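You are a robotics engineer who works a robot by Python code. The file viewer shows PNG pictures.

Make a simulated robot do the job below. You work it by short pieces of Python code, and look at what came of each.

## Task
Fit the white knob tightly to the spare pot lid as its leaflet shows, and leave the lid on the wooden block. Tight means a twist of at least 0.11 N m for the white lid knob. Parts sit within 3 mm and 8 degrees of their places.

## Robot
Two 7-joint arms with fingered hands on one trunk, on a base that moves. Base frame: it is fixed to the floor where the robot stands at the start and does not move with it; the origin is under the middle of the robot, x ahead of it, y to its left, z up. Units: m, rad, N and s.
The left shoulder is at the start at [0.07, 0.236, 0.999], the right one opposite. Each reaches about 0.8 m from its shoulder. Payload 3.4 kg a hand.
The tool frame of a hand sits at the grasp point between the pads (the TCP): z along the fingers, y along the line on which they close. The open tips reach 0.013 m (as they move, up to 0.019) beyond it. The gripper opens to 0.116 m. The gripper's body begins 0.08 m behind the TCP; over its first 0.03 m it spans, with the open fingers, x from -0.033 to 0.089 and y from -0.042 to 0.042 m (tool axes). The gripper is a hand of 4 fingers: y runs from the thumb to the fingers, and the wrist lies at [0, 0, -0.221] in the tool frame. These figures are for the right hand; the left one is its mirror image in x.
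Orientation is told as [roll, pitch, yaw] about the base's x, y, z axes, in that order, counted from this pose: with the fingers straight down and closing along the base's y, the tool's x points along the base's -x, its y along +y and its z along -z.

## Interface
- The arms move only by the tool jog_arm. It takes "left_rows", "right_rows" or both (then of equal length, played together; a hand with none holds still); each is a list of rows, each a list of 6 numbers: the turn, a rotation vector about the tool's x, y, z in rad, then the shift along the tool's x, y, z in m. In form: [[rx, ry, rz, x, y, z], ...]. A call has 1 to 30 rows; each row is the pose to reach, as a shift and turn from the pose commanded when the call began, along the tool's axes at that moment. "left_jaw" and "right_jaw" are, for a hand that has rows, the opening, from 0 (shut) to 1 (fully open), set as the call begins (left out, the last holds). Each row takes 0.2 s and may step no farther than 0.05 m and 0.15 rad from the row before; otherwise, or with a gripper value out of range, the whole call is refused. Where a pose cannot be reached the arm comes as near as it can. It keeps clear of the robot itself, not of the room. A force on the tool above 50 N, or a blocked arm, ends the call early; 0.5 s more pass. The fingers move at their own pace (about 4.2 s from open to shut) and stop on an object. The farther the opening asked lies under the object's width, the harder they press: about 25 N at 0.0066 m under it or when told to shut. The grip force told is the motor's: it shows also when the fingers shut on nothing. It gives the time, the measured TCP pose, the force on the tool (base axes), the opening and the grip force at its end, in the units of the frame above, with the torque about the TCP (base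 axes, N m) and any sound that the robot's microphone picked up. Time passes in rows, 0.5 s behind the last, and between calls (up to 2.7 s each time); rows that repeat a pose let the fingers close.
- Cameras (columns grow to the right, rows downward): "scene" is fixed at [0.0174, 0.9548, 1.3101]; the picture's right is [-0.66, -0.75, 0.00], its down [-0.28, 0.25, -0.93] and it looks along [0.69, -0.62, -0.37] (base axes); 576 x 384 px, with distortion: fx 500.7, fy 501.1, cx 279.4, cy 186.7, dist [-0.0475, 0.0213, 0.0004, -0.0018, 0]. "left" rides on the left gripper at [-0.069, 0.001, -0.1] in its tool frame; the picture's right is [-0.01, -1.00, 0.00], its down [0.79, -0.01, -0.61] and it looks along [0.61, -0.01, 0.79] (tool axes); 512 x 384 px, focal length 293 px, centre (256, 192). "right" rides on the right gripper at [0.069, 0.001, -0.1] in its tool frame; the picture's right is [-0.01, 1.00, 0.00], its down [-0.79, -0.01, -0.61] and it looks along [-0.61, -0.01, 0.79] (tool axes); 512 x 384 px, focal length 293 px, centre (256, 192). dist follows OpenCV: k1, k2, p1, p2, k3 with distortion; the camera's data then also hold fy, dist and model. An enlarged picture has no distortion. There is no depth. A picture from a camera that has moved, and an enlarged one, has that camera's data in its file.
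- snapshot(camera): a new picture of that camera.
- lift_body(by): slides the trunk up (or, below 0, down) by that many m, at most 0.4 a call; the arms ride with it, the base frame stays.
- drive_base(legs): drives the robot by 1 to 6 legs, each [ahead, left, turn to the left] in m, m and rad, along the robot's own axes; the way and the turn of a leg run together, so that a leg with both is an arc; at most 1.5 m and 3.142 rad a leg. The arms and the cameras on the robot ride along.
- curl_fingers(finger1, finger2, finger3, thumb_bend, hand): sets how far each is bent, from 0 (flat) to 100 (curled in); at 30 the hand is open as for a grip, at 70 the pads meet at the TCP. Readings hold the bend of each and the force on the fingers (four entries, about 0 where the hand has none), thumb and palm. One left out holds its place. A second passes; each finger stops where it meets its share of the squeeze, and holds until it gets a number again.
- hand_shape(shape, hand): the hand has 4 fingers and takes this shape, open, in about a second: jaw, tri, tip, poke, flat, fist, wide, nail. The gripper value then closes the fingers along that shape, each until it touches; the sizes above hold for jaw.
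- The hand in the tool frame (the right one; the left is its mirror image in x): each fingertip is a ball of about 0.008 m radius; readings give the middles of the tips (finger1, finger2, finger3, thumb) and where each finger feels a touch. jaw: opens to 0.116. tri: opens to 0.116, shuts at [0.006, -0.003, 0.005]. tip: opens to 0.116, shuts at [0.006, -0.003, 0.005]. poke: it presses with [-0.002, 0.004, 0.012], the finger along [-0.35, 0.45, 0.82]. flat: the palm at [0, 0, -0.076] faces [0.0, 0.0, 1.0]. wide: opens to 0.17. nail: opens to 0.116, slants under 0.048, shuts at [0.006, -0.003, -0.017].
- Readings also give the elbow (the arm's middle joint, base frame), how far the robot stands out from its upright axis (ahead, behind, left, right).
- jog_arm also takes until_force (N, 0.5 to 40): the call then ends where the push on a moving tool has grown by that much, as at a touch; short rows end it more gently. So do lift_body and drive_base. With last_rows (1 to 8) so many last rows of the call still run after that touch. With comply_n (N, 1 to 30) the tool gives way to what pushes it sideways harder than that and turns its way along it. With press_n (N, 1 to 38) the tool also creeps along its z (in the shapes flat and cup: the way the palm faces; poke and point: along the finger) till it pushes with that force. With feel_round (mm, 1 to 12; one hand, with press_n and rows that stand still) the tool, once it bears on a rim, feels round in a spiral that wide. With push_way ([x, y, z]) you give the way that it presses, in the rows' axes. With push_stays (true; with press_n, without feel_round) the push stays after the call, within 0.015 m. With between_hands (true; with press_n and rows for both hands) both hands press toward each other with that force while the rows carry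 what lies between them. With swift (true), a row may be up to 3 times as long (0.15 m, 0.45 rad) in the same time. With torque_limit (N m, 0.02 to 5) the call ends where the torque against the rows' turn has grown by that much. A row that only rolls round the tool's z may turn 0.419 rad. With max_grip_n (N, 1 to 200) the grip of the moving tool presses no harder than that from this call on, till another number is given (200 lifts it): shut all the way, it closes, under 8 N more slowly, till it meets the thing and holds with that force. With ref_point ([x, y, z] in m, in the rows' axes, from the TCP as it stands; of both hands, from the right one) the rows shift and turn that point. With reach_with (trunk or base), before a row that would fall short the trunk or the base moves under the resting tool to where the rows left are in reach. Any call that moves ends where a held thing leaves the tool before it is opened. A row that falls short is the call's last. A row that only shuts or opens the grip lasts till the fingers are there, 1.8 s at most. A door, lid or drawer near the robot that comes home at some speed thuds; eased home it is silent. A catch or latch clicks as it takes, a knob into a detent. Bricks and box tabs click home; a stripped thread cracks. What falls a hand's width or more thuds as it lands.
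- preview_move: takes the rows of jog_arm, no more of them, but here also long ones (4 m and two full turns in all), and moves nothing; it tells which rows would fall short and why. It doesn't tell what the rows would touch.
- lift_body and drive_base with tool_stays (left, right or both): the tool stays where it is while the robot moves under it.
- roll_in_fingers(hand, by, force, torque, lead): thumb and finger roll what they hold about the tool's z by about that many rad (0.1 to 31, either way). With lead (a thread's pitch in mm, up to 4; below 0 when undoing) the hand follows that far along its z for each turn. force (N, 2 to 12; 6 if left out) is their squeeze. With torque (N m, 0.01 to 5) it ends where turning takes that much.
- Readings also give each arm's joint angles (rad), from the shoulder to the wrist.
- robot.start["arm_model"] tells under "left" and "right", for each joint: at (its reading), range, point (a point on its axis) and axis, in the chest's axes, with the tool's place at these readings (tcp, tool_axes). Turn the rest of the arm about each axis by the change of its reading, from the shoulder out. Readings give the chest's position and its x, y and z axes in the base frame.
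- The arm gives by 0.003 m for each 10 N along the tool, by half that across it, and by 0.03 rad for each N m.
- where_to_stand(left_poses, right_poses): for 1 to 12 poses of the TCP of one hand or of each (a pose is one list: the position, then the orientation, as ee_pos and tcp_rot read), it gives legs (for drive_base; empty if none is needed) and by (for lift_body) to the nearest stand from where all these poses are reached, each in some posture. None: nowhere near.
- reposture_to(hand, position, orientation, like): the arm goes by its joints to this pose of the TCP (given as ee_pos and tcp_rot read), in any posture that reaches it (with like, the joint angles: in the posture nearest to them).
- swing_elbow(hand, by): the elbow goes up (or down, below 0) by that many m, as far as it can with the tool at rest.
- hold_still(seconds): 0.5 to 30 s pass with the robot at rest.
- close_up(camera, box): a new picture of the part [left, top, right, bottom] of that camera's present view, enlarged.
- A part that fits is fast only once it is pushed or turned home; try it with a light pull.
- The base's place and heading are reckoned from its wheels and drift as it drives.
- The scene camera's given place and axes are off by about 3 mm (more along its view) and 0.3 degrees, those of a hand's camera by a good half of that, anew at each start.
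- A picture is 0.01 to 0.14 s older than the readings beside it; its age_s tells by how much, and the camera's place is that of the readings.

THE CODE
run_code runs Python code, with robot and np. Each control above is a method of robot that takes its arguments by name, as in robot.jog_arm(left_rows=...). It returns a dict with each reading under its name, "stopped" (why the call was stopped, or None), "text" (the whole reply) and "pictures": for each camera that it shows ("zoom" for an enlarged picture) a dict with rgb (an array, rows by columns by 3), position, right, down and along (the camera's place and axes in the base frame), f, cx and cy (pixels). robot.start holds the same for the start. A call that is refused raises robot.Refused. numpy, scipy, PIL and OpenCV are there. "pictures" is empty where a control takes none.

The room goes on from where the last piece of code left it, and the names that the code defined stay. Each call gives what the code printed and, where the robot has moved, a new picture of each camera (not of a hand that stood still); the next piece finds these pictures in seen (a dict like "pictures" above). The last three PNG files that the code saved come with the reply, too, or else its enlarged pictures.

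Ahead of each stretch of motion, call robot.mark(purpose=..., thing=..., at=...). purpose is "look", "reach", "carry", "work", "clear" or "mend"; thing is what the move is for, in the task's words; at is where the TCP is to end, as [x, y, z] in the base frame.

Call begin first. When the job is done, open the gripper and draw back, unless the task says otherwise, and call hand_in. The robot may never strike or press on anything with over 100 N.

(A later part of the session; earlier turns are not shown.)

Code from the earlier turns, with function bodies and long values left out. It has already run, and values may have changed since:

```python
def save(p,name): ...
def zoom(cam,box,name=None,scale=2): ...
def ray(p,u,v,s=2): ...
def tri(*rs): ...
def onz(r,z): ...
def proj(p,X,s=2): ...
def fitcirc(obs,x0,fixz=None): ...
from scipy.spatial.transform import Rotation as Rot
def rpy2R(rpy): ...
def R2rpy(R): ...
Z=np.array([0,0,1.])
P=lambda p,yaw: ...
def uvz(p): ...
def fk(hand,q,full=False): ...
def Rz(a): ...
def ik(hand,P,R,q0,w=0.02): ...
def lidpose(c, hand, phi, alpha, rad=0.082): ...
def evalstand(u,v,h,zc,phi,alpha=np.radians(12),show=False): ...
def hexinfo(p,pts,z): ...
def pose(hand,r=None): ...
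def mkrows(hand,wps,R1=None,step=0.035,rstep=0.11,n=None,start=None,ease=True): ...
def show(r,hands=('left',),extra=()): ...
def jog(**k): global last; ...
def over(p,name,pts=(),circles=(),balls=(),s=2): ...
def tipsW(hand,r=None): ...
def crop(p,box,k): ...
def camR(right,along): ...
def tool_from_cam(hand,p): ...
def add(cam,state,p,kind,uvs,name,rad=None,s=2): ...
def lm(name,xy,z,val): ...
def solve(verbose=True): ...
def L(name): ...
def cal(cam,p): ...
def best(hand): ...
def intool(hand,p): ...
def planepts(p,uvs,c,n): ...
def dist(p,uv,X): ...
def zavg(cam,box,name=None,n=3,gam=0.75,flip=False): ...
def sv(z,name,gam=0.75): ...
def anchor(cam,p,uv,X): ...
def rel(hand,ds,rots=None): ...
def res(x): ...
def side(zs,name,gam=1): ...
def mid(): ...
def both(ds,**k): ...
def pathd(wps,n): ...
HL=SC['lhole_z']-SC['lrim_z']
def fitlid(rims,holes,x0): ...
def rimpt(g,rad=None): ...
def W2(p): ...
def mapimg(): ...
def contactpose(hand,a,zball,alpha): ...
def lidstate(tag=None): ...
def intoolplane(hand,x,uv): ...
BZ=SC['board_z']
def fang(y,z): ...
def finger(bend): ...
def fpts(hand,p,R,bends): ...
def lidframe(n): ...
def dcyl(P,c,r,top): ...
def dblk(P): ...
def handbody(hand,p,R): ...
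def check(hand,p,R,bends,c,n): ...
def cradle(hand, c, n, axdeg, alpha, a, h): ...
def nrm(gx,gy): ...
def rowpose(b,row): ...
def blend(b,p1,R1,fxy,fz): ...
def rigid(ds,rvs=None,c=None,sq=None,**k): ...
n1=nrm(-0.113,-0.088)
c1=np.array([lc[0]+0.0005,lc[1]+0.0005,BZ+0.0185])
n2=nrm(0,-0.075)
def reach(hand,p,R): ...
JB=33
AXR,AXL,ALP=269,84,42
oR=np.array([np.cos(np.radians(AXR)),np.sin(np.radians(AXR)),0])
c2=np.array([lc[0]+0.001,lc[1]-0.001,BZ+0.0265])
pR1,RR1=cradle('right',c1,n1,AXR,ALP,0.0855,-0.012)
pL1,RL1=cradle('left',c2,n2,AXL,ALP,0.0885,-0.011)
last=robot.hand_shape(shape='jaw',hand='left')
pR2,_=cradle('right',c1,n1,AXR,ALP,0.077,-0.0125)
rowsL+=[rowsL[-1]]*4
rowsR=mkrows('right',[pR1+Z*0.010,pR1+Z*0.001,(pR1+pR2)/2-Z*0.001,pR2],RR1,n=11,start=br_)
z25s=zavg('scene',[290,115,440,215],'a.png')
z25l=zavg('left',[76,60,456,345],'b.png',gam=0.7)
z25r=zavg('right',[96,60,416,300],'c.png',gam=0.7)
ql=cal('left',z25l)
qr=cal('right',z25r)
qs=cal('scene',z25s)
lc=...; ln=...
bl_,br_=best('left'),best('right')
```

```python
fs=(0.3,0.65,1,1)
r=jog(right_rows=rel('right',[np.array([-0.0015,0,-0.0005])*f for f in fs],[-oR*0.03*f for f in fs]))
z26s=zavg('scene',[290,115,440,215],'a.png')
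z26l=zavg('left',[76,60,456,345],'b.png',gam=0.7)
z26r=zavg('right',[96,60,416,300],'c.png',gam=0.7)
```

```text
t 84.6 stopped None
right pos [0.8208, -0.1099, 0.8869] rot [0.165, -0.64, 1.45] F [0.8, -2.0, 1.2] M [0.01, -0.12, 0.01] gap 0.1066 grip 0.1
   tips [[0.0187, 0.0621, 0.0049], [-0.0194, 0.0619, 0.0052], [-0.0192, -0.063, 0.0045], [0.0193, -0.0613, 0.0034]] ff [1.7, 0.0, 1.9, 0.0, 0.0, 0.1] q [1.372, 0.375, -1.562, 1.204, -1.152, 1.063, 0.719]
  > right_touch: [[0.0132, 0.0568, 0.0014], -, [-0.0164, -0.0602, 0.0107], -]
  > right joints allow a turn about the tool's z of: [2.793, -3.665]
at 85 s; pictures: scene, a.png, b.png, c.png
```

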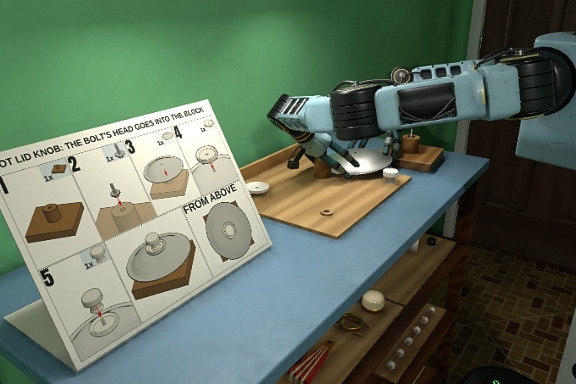

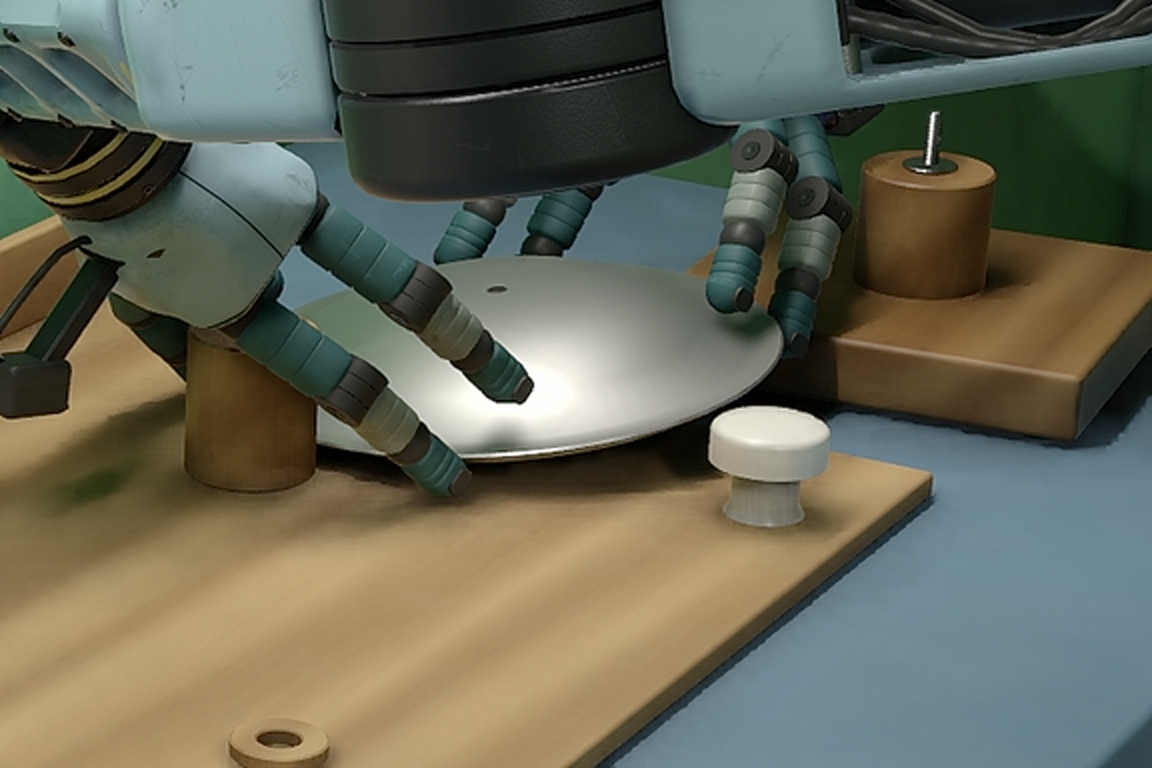

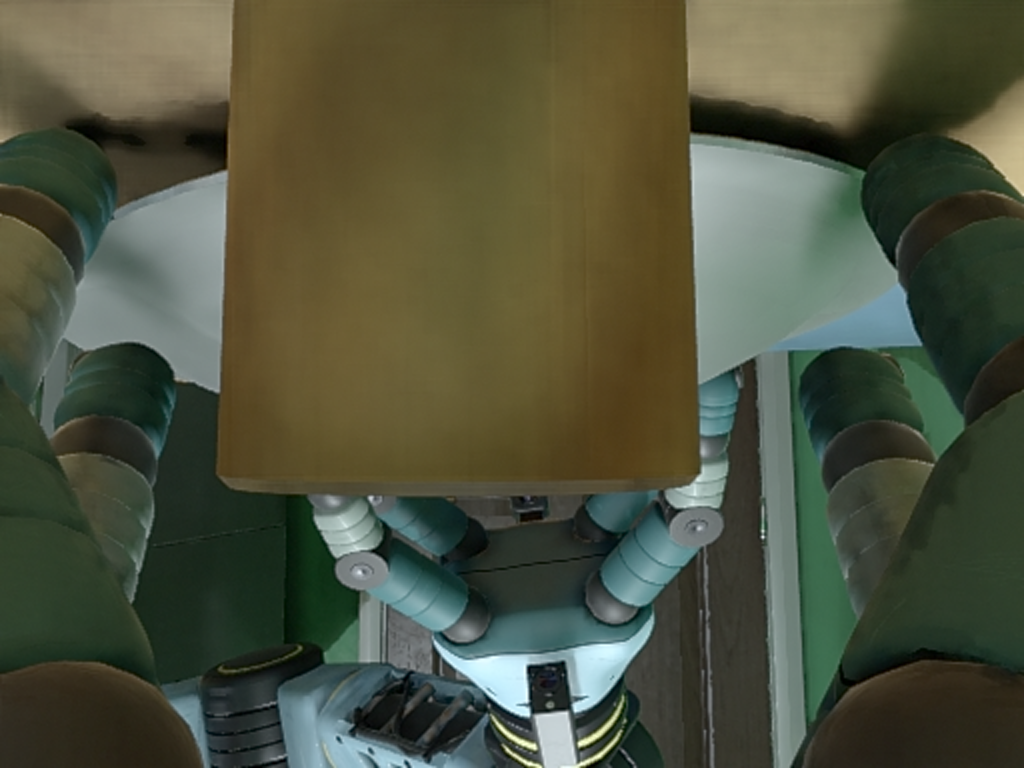

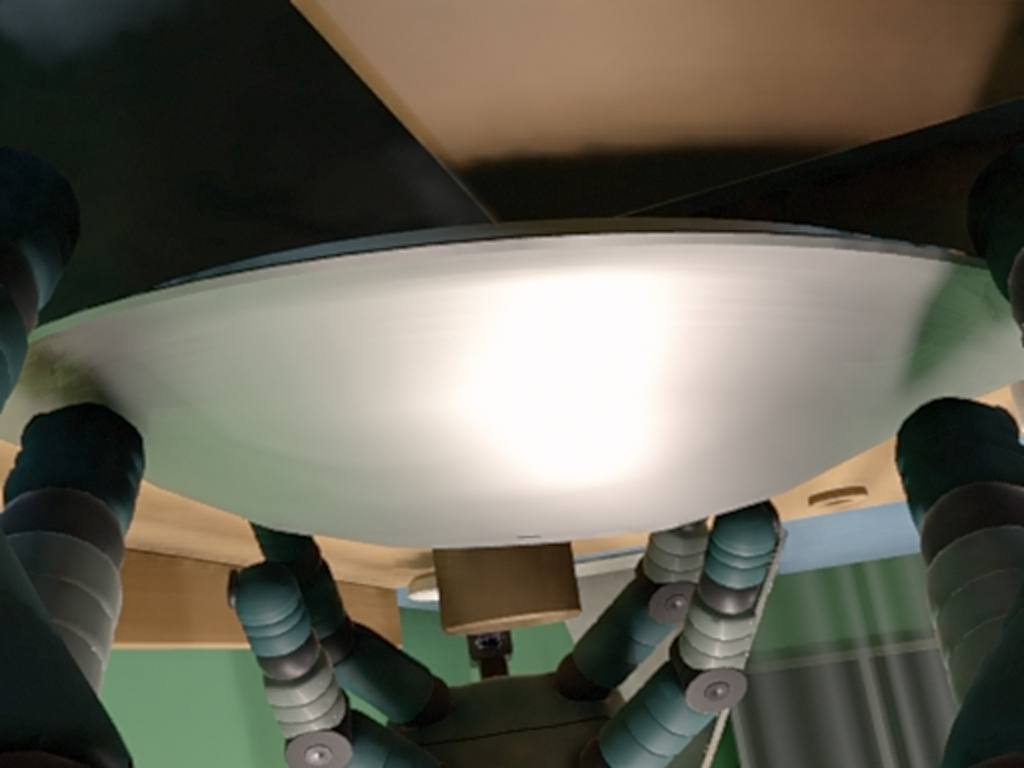

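```python
fs=(0.12,0.3,0.5,0.7,0.88,1,1,1)
r=jog(left_rows=rel('left',[np.zeros(3)]*8,[Z*0.10*f for f in fs]),ref_point=[-0.019,-0.0615,0.005]); show(last,['right'])
z27s=zavg('scene',[290,115,440,215],'a.png')
z27l=zavg('left',[76,60,456,345],'b.png',gam=0.7)
z27r=zavg('right',[96,60,416,300],'c.png',gam=0.7)
```

```text
t 86.5 stopped None
left pos [0.8301, 0.0266, 0.885] rot [-0.015, 0.807, 1.548] F [-1.4, 2.7, 0.1] M [0.0, -0.01, -0.11] gap 0.1072 grip 0.0
   tips [[-0.0187, 0.0621, 0.0033], [0.0193, 0.0616, 0.0048], [0.0183, -0.061, 0.0048], [-0.0177, -0.061, 0.0052]] ff [1.9, 0.0, 0.0, 0.1, 0.1, 0.0] q [1.312, 0.862, -1.552, 1.295, -0.866, 1.107, 0.131]
  > left_mean force: [-1.3, 1.58, -0.57]
  > left_touch: [[-0.0133, 0.0572, -0.0015], -, -, -]
  > right_mean force: [0.25, -1.39, 0.52]
  > right_touch: [[0.0122, 0.0561, -0.0028], -, [-0.0172, -0.0586, 0.0105], -]
  > left joints allow a turn about the tool's z of: [3.142, -3.316]
t 86.5 stopped None
right pos [0.821, -0.108, 0.8883] rot [0.17, -0.639, 1.446] F [0.3, -1.6, -0.2] M [0.02, -0.08, -0.03] gap 0.1065 grip 0.1
   tips [[0.0183, 0.0608, 0.0051], [-0.0194, 0.0619, 0.0052], [-0.0188, -0.0606, 0.0047], [0.0193, -0.0613, 0.0034]] ff [0.8, 0.0, 1.4, 0.0, 0.1, 0.0] q [1.372, 0.375, -1.562, 1.203, -1.152, 1.063, 0.723]
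  > left_mean force: [-1.3, 1.58, -0.57]
  > left_touch: [[-0.0133, 0.0572, -0.0015], -, -, -]
  > right_mean force: [0.25, -1.39, 0.52]
  > right_touch: [[0.0122, 0.0561, -0.0028], -, [-0.0172, -0.0586, 0.0105], -]
  > left joints allow a turn about the tool's z of: [3.142, -3.316]
at 87 s; pictures: scene, left, a.png, b.png, c.png
```

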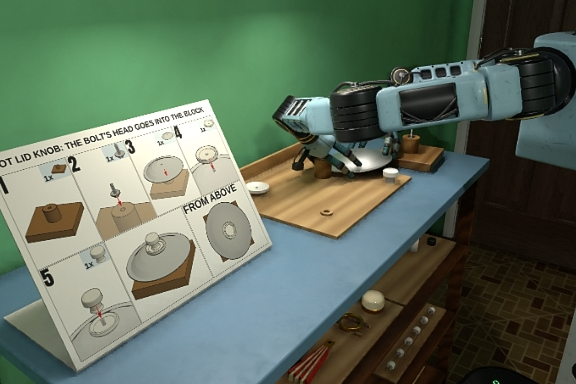

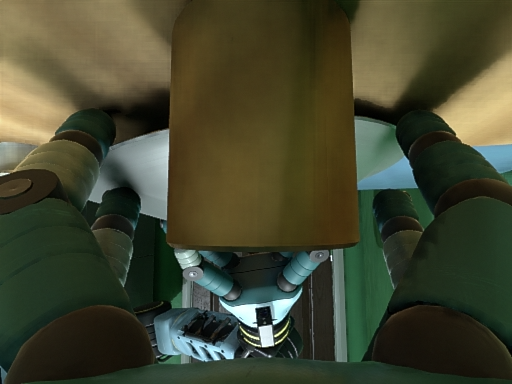

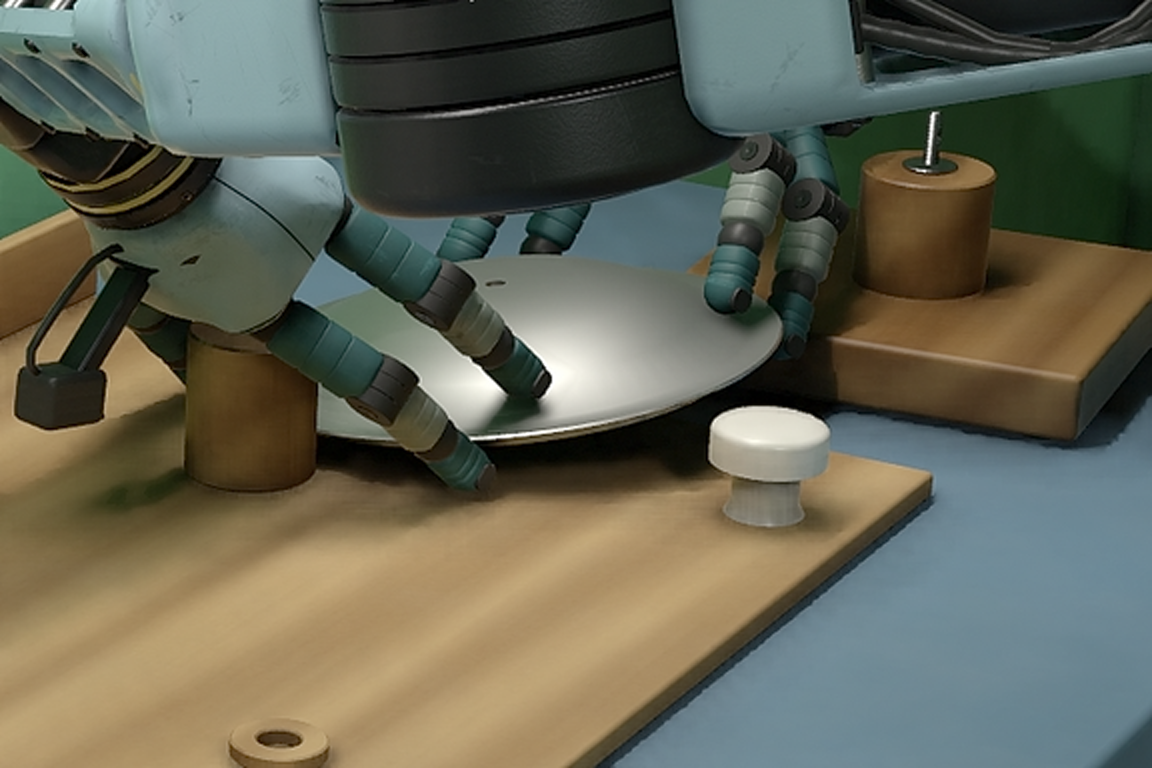

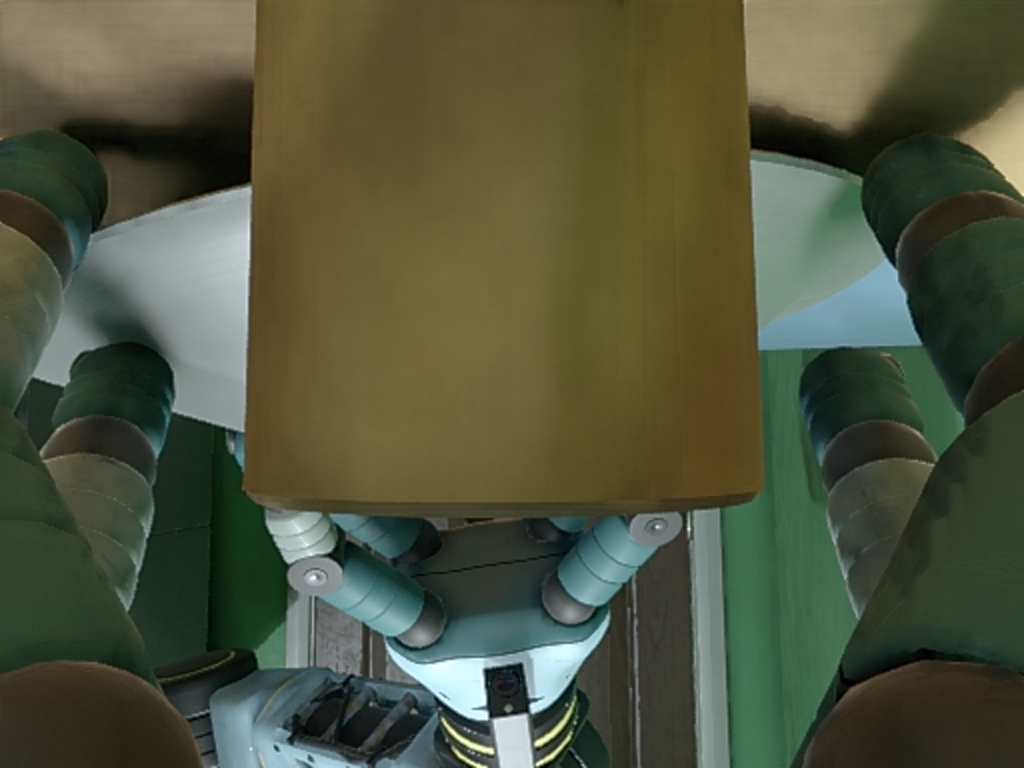

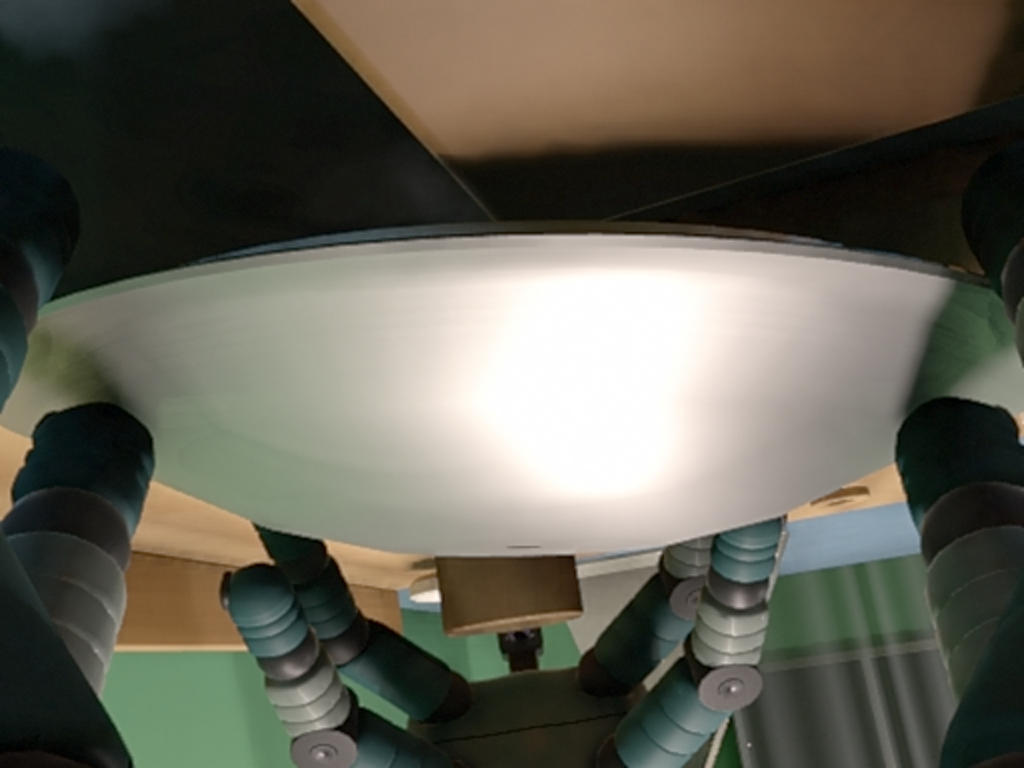

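```python
ql=cal('left',z27l); qr=cal('right',z27r); qs=cal('scene',z27s)
lc,ln=fitlid([(qs,[(320,433),(380,440),(480,440),(560,432),(640,415),(705,394),(760,362),(783,328)]),
 (ql,[(100,234),(170,209),(248,188),(752,153),(810,163),(858,179)]),
 (qr,[(45,309),(100,290),(200,266),(330,246),(450,238),(600,237),(700,240),(830,252),(950,273)])],[(qr,(523,547)),(qs,(495,283))],[0.82,-0.046,0.875,0,0.1])
bl_,br_=best('left'),best('right')
for g in (48,120,233,305): print(g,(rimpt(np.radians(g))[2]-BZ)*1000)
check('left',*bl_,[JB]*4,lc,ln); check('right',*br_,[JB]*4,lc,ln)
n3=nrm(0.012,-0.075); c3=np.array([lc[0],lc[1]-0.0005,BZ+0.027])
pr3,Rr3=cradle('right',c3,n3,AXR,ALP,0.0735,-0.011)
check('left',*bl_,[JB]*4,c3,n3); check('right',pr3,Rr3,[JB]*4,c3,n3); print(pr3-br_[0])
```

```text
lid [ 0.8228 -0.0438  0.8777  0.125   0.0796] tilt 8.430409457674441 maxres 1.0736787281608873
48 4.477739678028669
120 17.50255213522367
233 31.400638685049277
305 17.50220016908677
left [0.8301 0.0268 0.885 ] [-0.015  0.806  1.548]
   f1 out lid gap -0.8 s 9 ang 121 normal up 38 ball h -10.7 | over board -0.4 block 156.2 stand 10.0 knob 69.8 post 224.6
   f2 in  lid gap -0.2 s 0 ang 137 normal up -56 ball h 14.2 | over board 27.0 block 132.6 stand 28.6 knob 55.5 post 198.3
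   f3 in  lid gap 16.5 s 0 ang 38 normal up -57 ball h 30.6 | over board 28.3 block 138.4 stand 28.0 knob 171.7 post 226.2
   th out lid gap 2.6 s 0 ang 49 normal up -29 ball h 5.7 | over board 0.9 block 160.9 stand 8.9 knob 178.8 post 250.0
   body: stand 9.3 post 258.5 bolt 277.5 low z 0.890
right [ 0.8218 -0.1086  0.8878] [ 0.17  -0.638  1.448]
   f1 out lid gap -0.3 s 9 ang 232 normal up 36 ball h -10.7 | over board 13.3 block 9.8 stand 176.9 knob 89.2 post 25.7
   f2 in  lid gap 0.5 s 0 ang 217 normal up -55 ball h 14.5 | over board 36.0 block 45.3 stand 147.4 knob 69.3 post 63.0
   f3 in  lid gap -1.6 s 0 ang 321 normal up -54 ball h 12.8 | over board 19.2 block 59.7 stand 144.1 knob 175.9 post 90.5
   th out lid gap -0.5 s 11 ang 305 normal up 38 ball h -12.4 | over board -3.4 block 39.5 stand 172.3 knob 184.7 post 64.4
   body: stand 189.5 post 12.8 bolt 28.5 low z 0.910
left [0.8301 0.0268 0.885 ] [-0.015  0.806  1.548]
   f1 out lid gap 1.2 s 10 ang 121 normal up 38 ball h -12.6 | over board -0.4 block 156.2 stand 10.0 knob 69.8 post 224.6
   f2 in  lid gap -1.9 s 0 ang 135 normal up -54 ball h 12.8 | over board 27.0 block 132.6 stand 28.6 knob 55.5 post 198.3
   f3 in  lid gap 3.6 s 0 ang 38 normal up -51 ball h 12.5 | over board 28.3 block 138.4 stand 28.0 knob 171.7 post 226.2
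   th out lid gap 7.4 s 6 ang 51 normal up 35 ball h -12.9 | over board 0.9 block 160.9 stand 8.9 knob 178.8 post 250.0
   body: stand 9.3 post 258.5 bolt 277.5 low z 0.890
right [ 0.8216 -0.1064  0.8967] [-0.017 -0.658  1.564]
   f1 out lid gap -2.5 s 11 ang 232 normal up 37 ball h -11.0 | over board 12.7 block 10.8 stand 174.4 knob 88.4 post 26.9
   f2 in  lid gap -0.8 s 0 ang 215 normal up -56 ball h 14.4 | over board 35.9 block 47.3 stand 146.4 knob 66.6 post 64.4
   f3 in  lid gap -0.8 s 0 ang 323 normal up -56 ball h 14.4 | over board 37.6 block 65.5 stand 141.7 knob 174.9 post 90.1
   th out lid gap -2.5 s 11 ang 306 normal up 37 ball h -11.0 | over board 14.3 block 46.8 stand 170.5 knob 186.0 post 62.9
   body: stand 191.5 post 8.9 bolt 27.4 low z 0.920
[-0.0002  0.0021  0.0088]
at 87 s; pictures: none, as the robot has not moved
```

```python
thb=bl_[0]+bl_[1]@[-0.019,-0.0615,0.005]; Ry=Rz(0.02)
pl3=thb+Ry@(bl_[0]-thb)+[0.001,0,0.0015]; Rl3=Ry@bl_[1]
fxy=[0.3,0.6,0.85,1,1,1,1,1,1,1,1,1]; fz=[0,0.03,0.1,0.22,0.38,0.55,0.72,0.87,0.96,1,1,1]
r=jog(left_rows=blend(bl_,pl3,Rl3,fxy,fxy),right_rows=blend(br_,pr3,Rr3,fxy,fz))
z28s=zavg('scene',[290,115,440,215],'a.png')
z28l=zavg('left',[76,60,456,345],'b.png',gam=0.7)
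z28r=zavg('right',[96,60,416,300],'c.png',gam=0.7)
```

```text
t 89.5 stopped None
left pos [0.8291, 0.0251, 0.8865] rot [-0.013, 0.809, 1.567] F [-2.5, 3.4, -0.3] M [-0.03, -0.06, -0.19] gap 0.1074 grip 0.1
   tips [[-0.019, 0.0621, 0.005], [0.0195, 0.0626, 0.0044], [0.0183, -0.061, 0.0048], [-0.0177, -0.061, 0.0052]] ff [3.6, 0.8, 0.0, 0.0, 0.0, 0.1] q [1.312, 0.869, -1.552, 1.311, -0.869, 1.089, 0.15]
right pos [0.8212, -0.1071, 0.897] rot [-0.01, -0.656, 1.551] F [2.2, -3.3, 0.2] M [0.0, 0.02, -0.05] gap 0.1065 grip 0.0
   tips [[0.0191, 0.0614, 0.0046], [-0.0185, 0.0614, 0.0041], [-0.0193, -0.0608, 0.0041], [0.0192, -0.0619, 0.0053]] ff [0.7, 0.4, 0.9, 0.0, 3.3, 0.1] q [1.398, 0.45, -1.59, 1.375, -1.265, 0.927, 0.789]
  > left_mean force: [-1.86, 3.38, -0.9]
  > left_touch: [[-0.0128, 0.0579, -0.0032], [0.0172, 0.0599, 0.0108], -, -]
  > right_mean force: [1.98, -3.09, -0.08]
  > right_touch: [[0.0133, 0.0568, -0.0054], [-0.0152, 0.0589, 0.0115], [-0.0154, -0.0585, 0.0098], [0.0125, -0.0579, -0.0039]]
  > left joints allow a turn about the tool's z of: [3.142, -3.316]
  > right joints allow a turn about the tool's z of: [2.967, -3.665]
at 90 s; pictures: scene, right, a.png, b.png, c.png
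```

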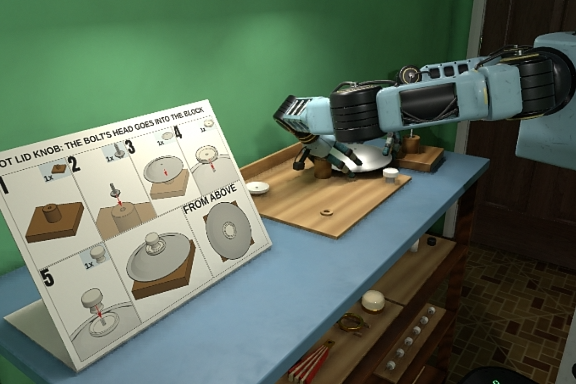

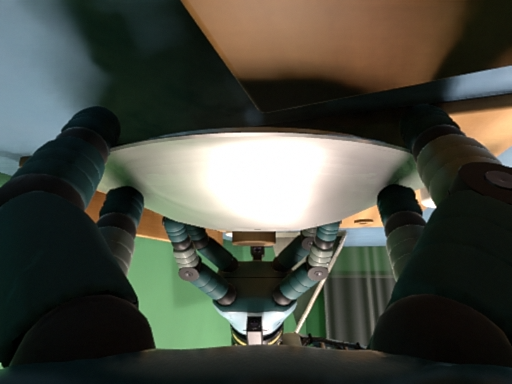

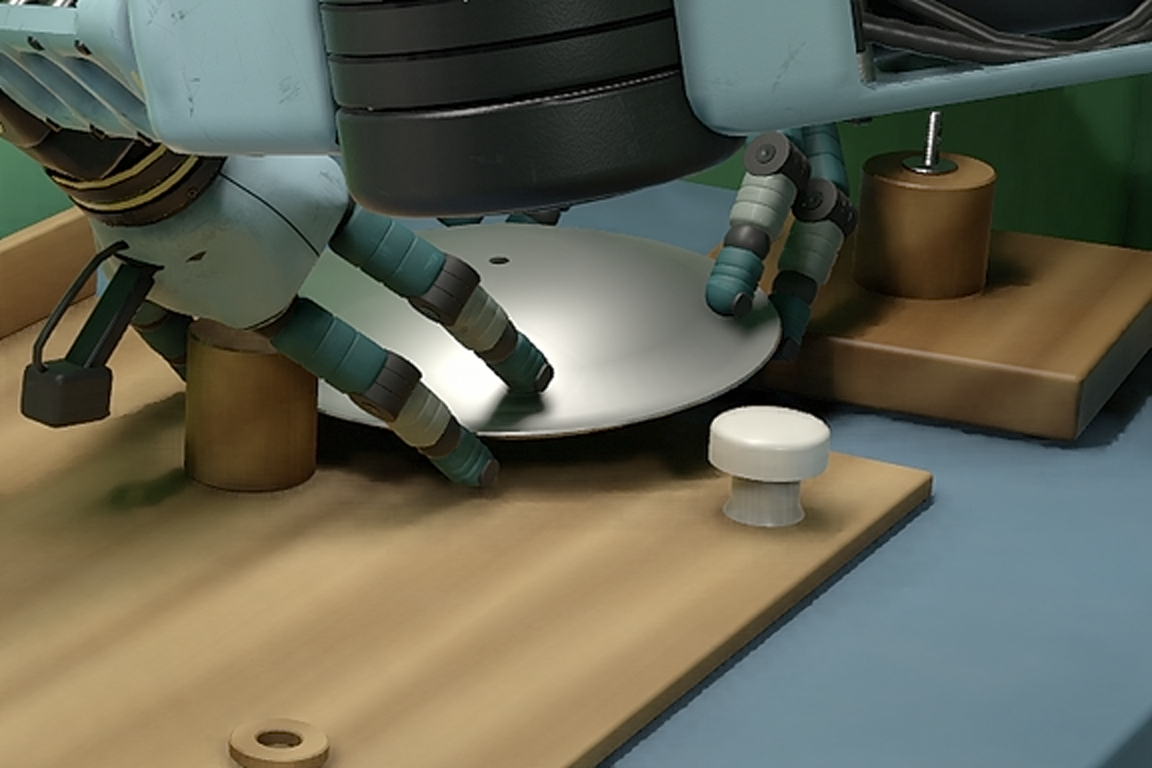

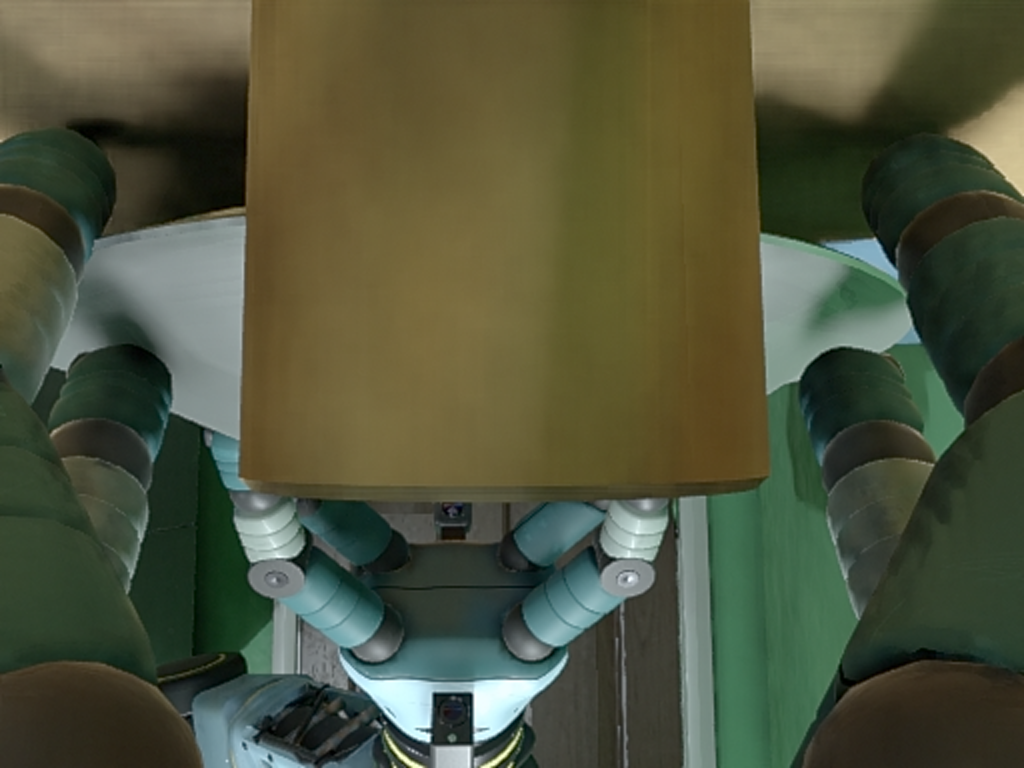

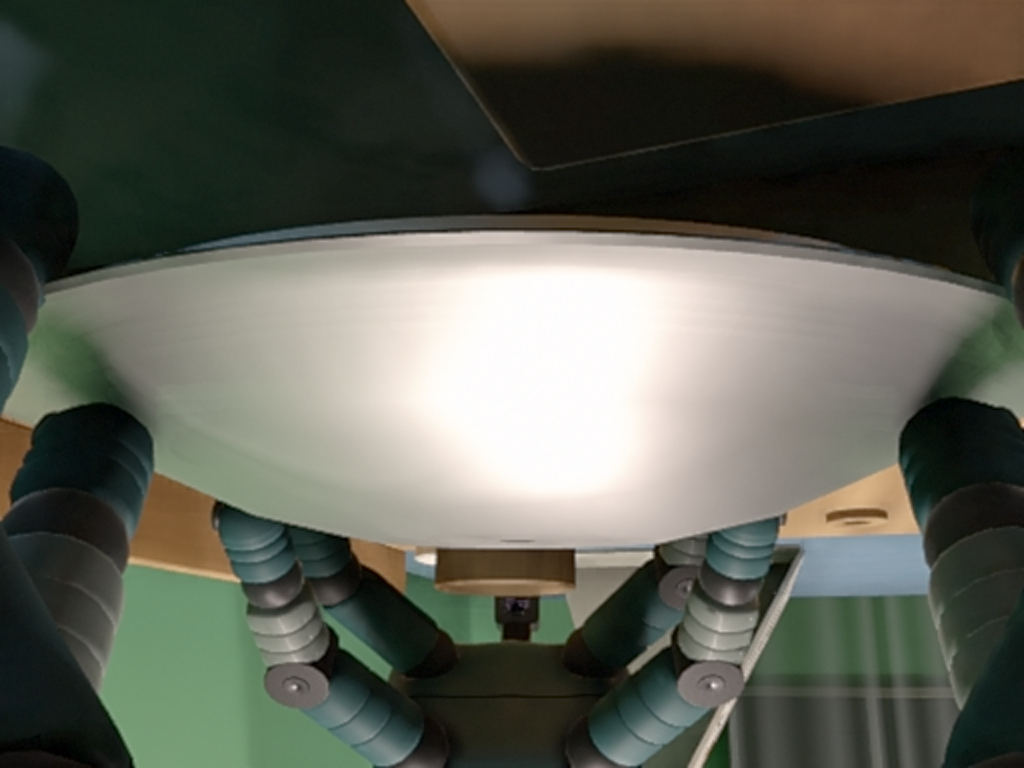

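```python
ql=cal('left',z28l); qr=cal('right',z28r); qs=cal('scene',z28s)
lc,ln=fitlid([(qs,[(320,412),(380,427),(490,434),(560,431),(640,420),(705,399),(760,365),(781,326)]),
 (ql,[(100,242),(170,227),(243,217),(763,237),(820,248),(870,271),(905,298),(908,328)]),
 (qr,[(50,286),(100,271),(200,252),(330,238),(450,232),(600,233),(700,238),(830,252),(950,276)])],[(qr,(517,540.5)),(qs,(499,260))],[0.82,-0.046,0.875,0,0.1])
bl_,br_=best('left'),best('right')
check('left',*bl_,[JB]*4,lc,ln); check('right',*br_,[JB]*4,lc,ln)
f1b=bl_[0]+bl_[1]@[-0.019,0.0615,-0.003]; Ry=Rz(-0.105)
pl3=f1b+Ry@(bl_[0]-f1b); Rl3=Ry@bl_[1]
check('left',pl3,Rl3,[JB]*4,lc,ln)
if (fpts('left',*bl_,[JB]*4)[3][0]-lc)@ln<-0.007:
    fs=(0.12,0.3,0.5,0.7,0.88,1,1,1,1)
    r=jog(left_rows=rel('left',[np.zeros(3)]*9,[-Z*0.105*f for f in fs]),ref_point=[-0.019,0.0615,-0.003]); show(last,['right'])
    z29s=zavg('scene',[290,115,440,215],'a.png')
    z29r=zavg('right',[96,60,416,300],'c.png',gam=0.7)
```

```text
lid [ 0.8237 -0.0427  0.8864  0.0031  0.0735] tilt 4.208181940527147 maxres 1.5467343122629613
left [0.8312 0.0256 0.8873] [-0.015  0.81   1.565]
   f1 out lid gap -2.3 s 11 ang 122 normal up 40 ball h -11.4 | over board 1.9 block 153.7 stand 10.5 knob 69.1 post 222.3
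   f2 in  lid gap -2.4 s 0 ang 137 normal up -54 ball h 14.1 | over board 29.4 block 130.5 stand 30.4 knob 56.0 post 196.1
   f3 in  lid gap 5.6 s 0 ang 36 normal up -51 ball h 15.8 | over board 30.7 block 139.2 stand 30.2 knob 172.6 post 226.7
   th out lid gap 4.5 s 5 ang 50 normal up 32 ball h -9.7 | over board 3.1 block 161.1 stand 9.9 knob 178.8 post 250.2
   body: stand 9.5 post 257.3 bolt 276.1 low z 0.892
right [ 0.8204 -0.1065  0.8963] [-0.009 -0.656  1.551]
   f1 out lid gap -0.1 s 10 ang 231 normal up 37 ball h -11.8 | over board 12.7 block 11.4 stand 174.6 knob 87.4 post 26.9
   f2 in  lid gap -0.2 s 0 ang 215 normal up -54 ball h 13.5 | over board 35.9 block 47.8 stand 146.5 knob 65.7 post 64.5
   f3 in  lid gap -0.9 s 0 ang 320 normal up -54 ball h 14.5 | over board 36.7 block 64.1 stand 142.0 knob 174.1 post 89.1
   th out lid gap -2.2 s 11 ang 304 normal up 33 ball h -10.8 | over board 13.6 block 45.1 stand 170.8 knob 185.1 post 61.5
   body: stand 191.3 post 6.9 bolt 27.4 low z 0.920
left [0.8293 0.0193 0.8873] [-0.015  0.81   1.46 ]
   f1 out lid gap -2.4 s 12 ang 121 normal up 33 ball h -11.4 | over board 1.9 block 153.9 stand 5.9 knob 68.7 post 222.4
   f2 in  lid gap -0.9 s 0 ang 139 normal up -56 ball h 14.1 | over board 29.4 block 131.7 stand 30.0 knob 53.0 post 196.4
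   f3 in  lid gap -1.0 s 0 ang 30 normal up -55 ball h 14.8 | over board 30.7 block 126.4 stand 33.7 knob 169.8 post 213.6
   th out lid gap -3.5 s 11 ang 47 normal up 42 ball h -10.7 | over board 3.1 block 148.9 stand 11.3 knob 176.8 post 238.0
   body: stand 6.2 post 255.3 bolt 274.1 low z 0.892
t 92.0 stopped None
left pos [0.8309, 0.02, 0.8855] rot [-0.014, 0.811, 1.473] F [-1.3, 4.5, -0.7] M [0.01, -0.03, -0.11] gap 0.1074 grip 0.1
   tips [[-0.019, 0.0621, 0.005], [0.0183, 0.0624, 0.0047], [0.0183, -0.061, 0.0048], [-0.0197, -0.0619, 0.0058]] ff [3.8, 0.4, 0.1, 0.0, 1.2, 0.1] q [1.312, 0.808, -1.541, 1.225, -0.857, 1.178, 0.068]
  > left_mean force: [-1.2, 4.4, -1.66]
  > left_touch: [[-0.0133, 0.0567, -0.0042], [0.0152, 0.0591, 0.0118], -, [-0.0137, -0.0566, -0.0029]]
  > right_mean force: [1.09, -4.19, 0.08]
  > right_touch: [[0.0126, 0.0568, -0.0052], [-0.0164, 0.059, 0.0107], [-0.0159, -0.0586, 0.011], [0.0132, -0.0568, -0.0042]]
  > left joints allow a turn about the tool's z of: [3.142, -3.316]
t 92.0 stopped None
right pos [0.8212, -0.1075, 0.897] rot [-0.01, -0.656, 1.551] F [1.8, -4.5, -0.4] M [0.04, 0.0, -0.12] gap 0.1076 grip 0.1
   tips [[0.019, 0.0626, 0.0051], [-0.0188, 0.0626, 0.0052], [-0.0194, -0.061, 0.0049], [0.0192, -0.0619, 0.0053]] ff [1.2, 0.3, 1.1, 0.0, 3.8, 0.0] q [1.398, 0.452, -1.592, 1.377, -1.267, 0.927, 0.791]
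  > left_mean force: [-1.2, 4.4, -1.66]
  > left_touch: [[-0.0133, 0.0567, -0.0042], [0.0152, 0.0591, 0.0118], -, [-0.0137, -0.0566, -0.0029]]
  > right_mean force: [1.09, -4.19, 0.08]
  > right_touch: [[0.0126, 0.0568, -0.0052], [-0.0164, 0.059, 0.0107], [-0.0159, -0.0586, 0.011], [0.0132, -0.0568, -0.0042]]
  > left joints allow a turn about the tool's z of: [3.142, -3.316]
at 92 s; pictures: scene, left, a.png, c.png
```

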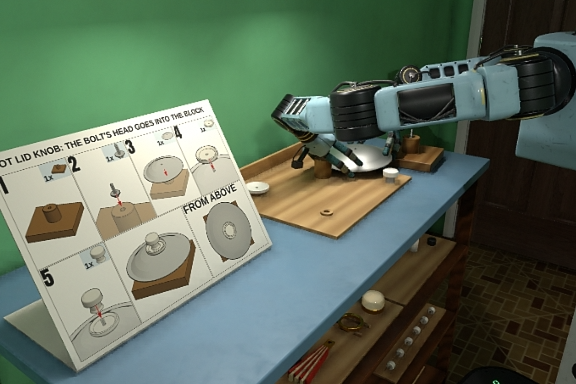

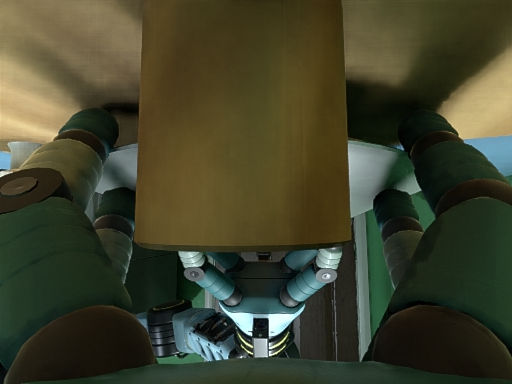

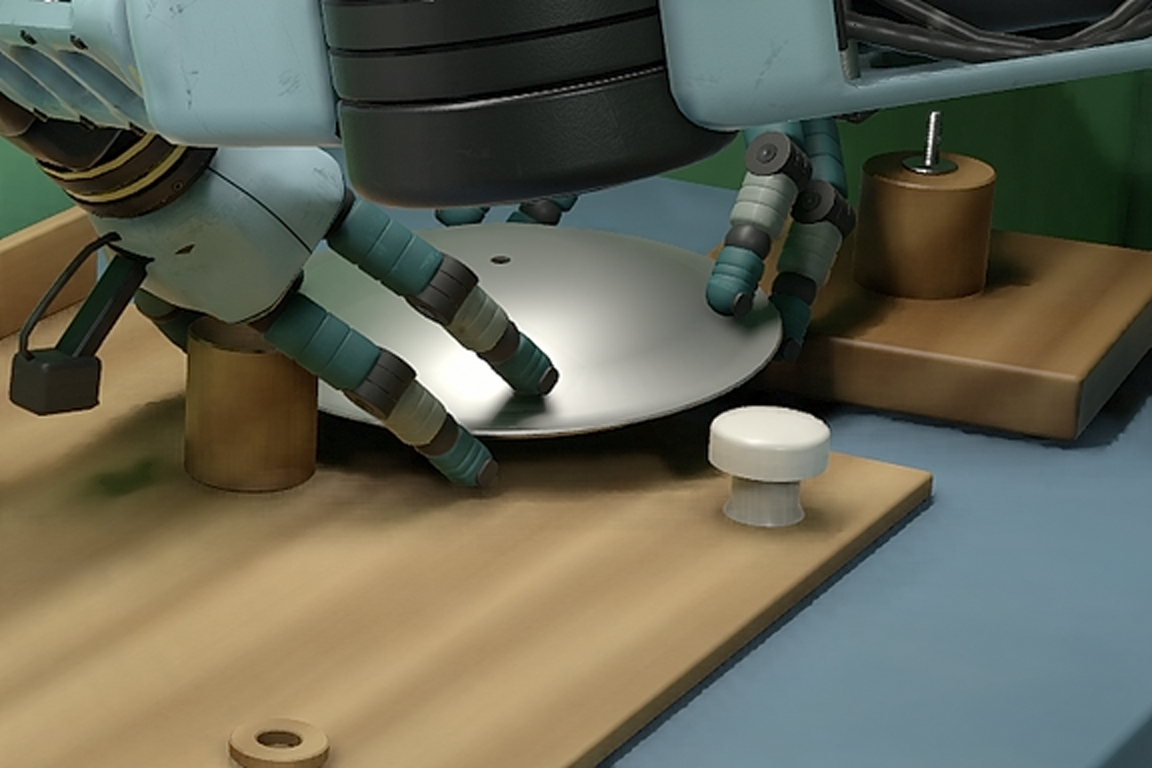

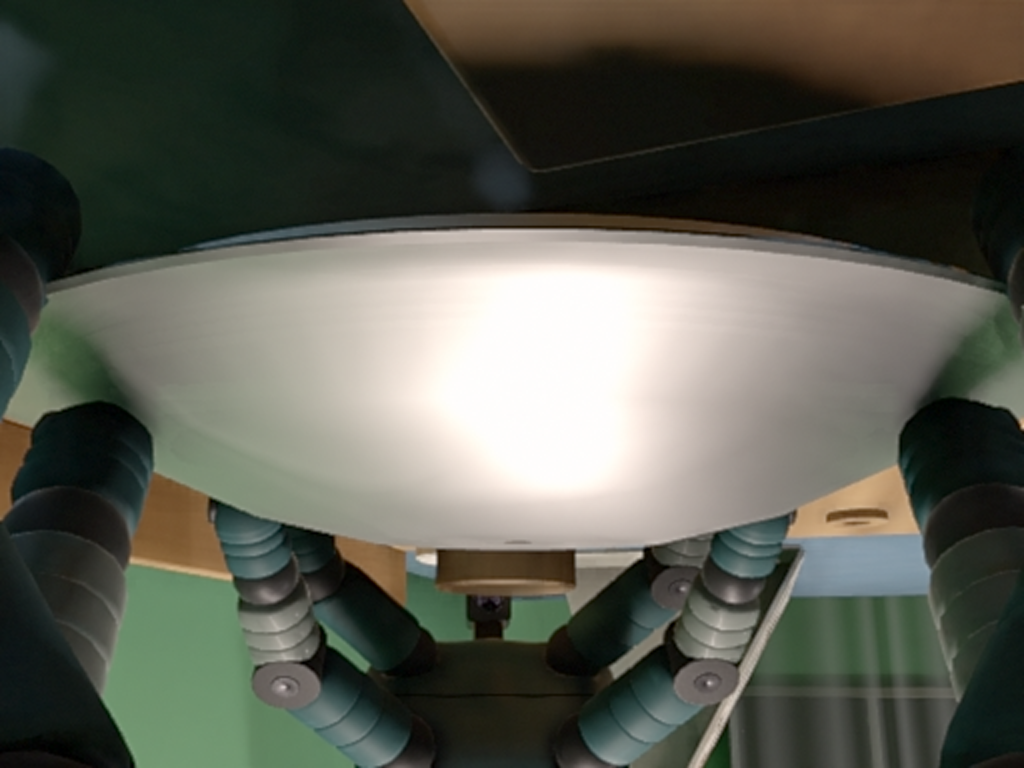

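```python
robot.mark(purpose='carry',thing='spare pot lid',at=[float(x) for x in pose('right')[0]+L('fl2')+Z*0.002-(lc+Z*HL)])
rvL=np.cross(ln,Z)
def rigid(ds,rvs=None,c=None,exL=None,exR=None,**k):
    rows={}; n=len(ds)
    if rvs is None: rvs=[np.zeros(3)]*n
    for h,ex in(('left',exL),('right',exR)):
        p=pose(h)[0]; cc_=p if c is None else c; ex=np.zeros(3) if ex is None else np.array(ex)
        rows[h]=rel(h,[d+Rot.from_rotvec(w).apply(p-cc_)-(p-cc_)+ex*min(1,(i+1)/4) for i,(d,w) in enumerate(zip(ds,rvs))],rvs)
    r=jog(left_rows=rows['left'],right_rows=rows['right'],**k); print('hands apart',pose('left')[0]-pose('right')[0]); return r
def ramp(n,hold=2): 
    t=np.arange(1,n+1)/n; return list(0.45*t+0.55*(3*t*t-2*t**3))+[1]*hold
fs=ramp(9,1)
d1=np.array([0,-0.002,0.032])
r=rigid([d1*f for f in fs],[rvL*0.3*f for f in fs],c=lc,exL=[-0.0012,0,0]); lc=lc+d1
z30s=zavg('scene',[290,105,440,205],'a.png')
z30l=zavg('left',[96,60,416,300],'b.png',gam=0.7)
z30r=zavg('right',[96,60,416,300],'c.png',gam=0.7)
```

```text
t 94.6 stopped None
left pos [0.8289, 0.0165, 0.9209] rot [-0.011, 0.788, 1.474] F [-1.3, 3.2, -1.0] M [0.03, -0.03, -0.06] gap 0.1065 grip 0.1
   tips [[-0.0191, 0.0609, 0.0056], [0.0183, 0.0624, 0.0047], [0.0186, -0.0618, 0.0041], [-0.0197, -0.0619, 0.0058]] ff [2.9, 0.3, 0.2, 0.1, 1.5, 0.0] q [1.384, 0.834, -1.536, 1.29, -0.881, 1.211, 0.159]
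right pos [0.8213, -0.1108, 0.9256] rot [-0.01, -0.673, 1.555] F [0.6, -3.5, -0.9] M [0.03, 0.06, -0.12] gap 0.1082 grip 0.1
   tips [[0.019, 0.0626, 0.0051], [-0.0188, 0.0626, 0.0052], [-0.0194, -0.0619, 0.0053], [0.0179, -0.062, 0.0053]] ff [1.0, 0.7, 1.0, 0.0, 3.4, 0.1] q [1.436, 0.483, -1.56, 1.417, -1.243, 0.96, 0.808]
  > left_touch: [[-0.0131, 0.0574, -0.0036], -, -, [-0.0128, -0.0577, -0.0039]]
  > right_touch: [[0.013, 0.0571, -0.0044], [-0.0165, 0.0588, 0.011], [-0.0172, -0.059, 0.0119], [0.0129, -0.0575, -0.0038]]
  > left joints allow a turn about the tool's z of: [3.142, -3.316]
  > right joints allow a turn about the tool's z of: [2.967, -3.84]
hands apart [ 0.0076  0.1273 -0.0047]
at 95 s; pictures: scene, right, left, a.png, b.png, c.png
```

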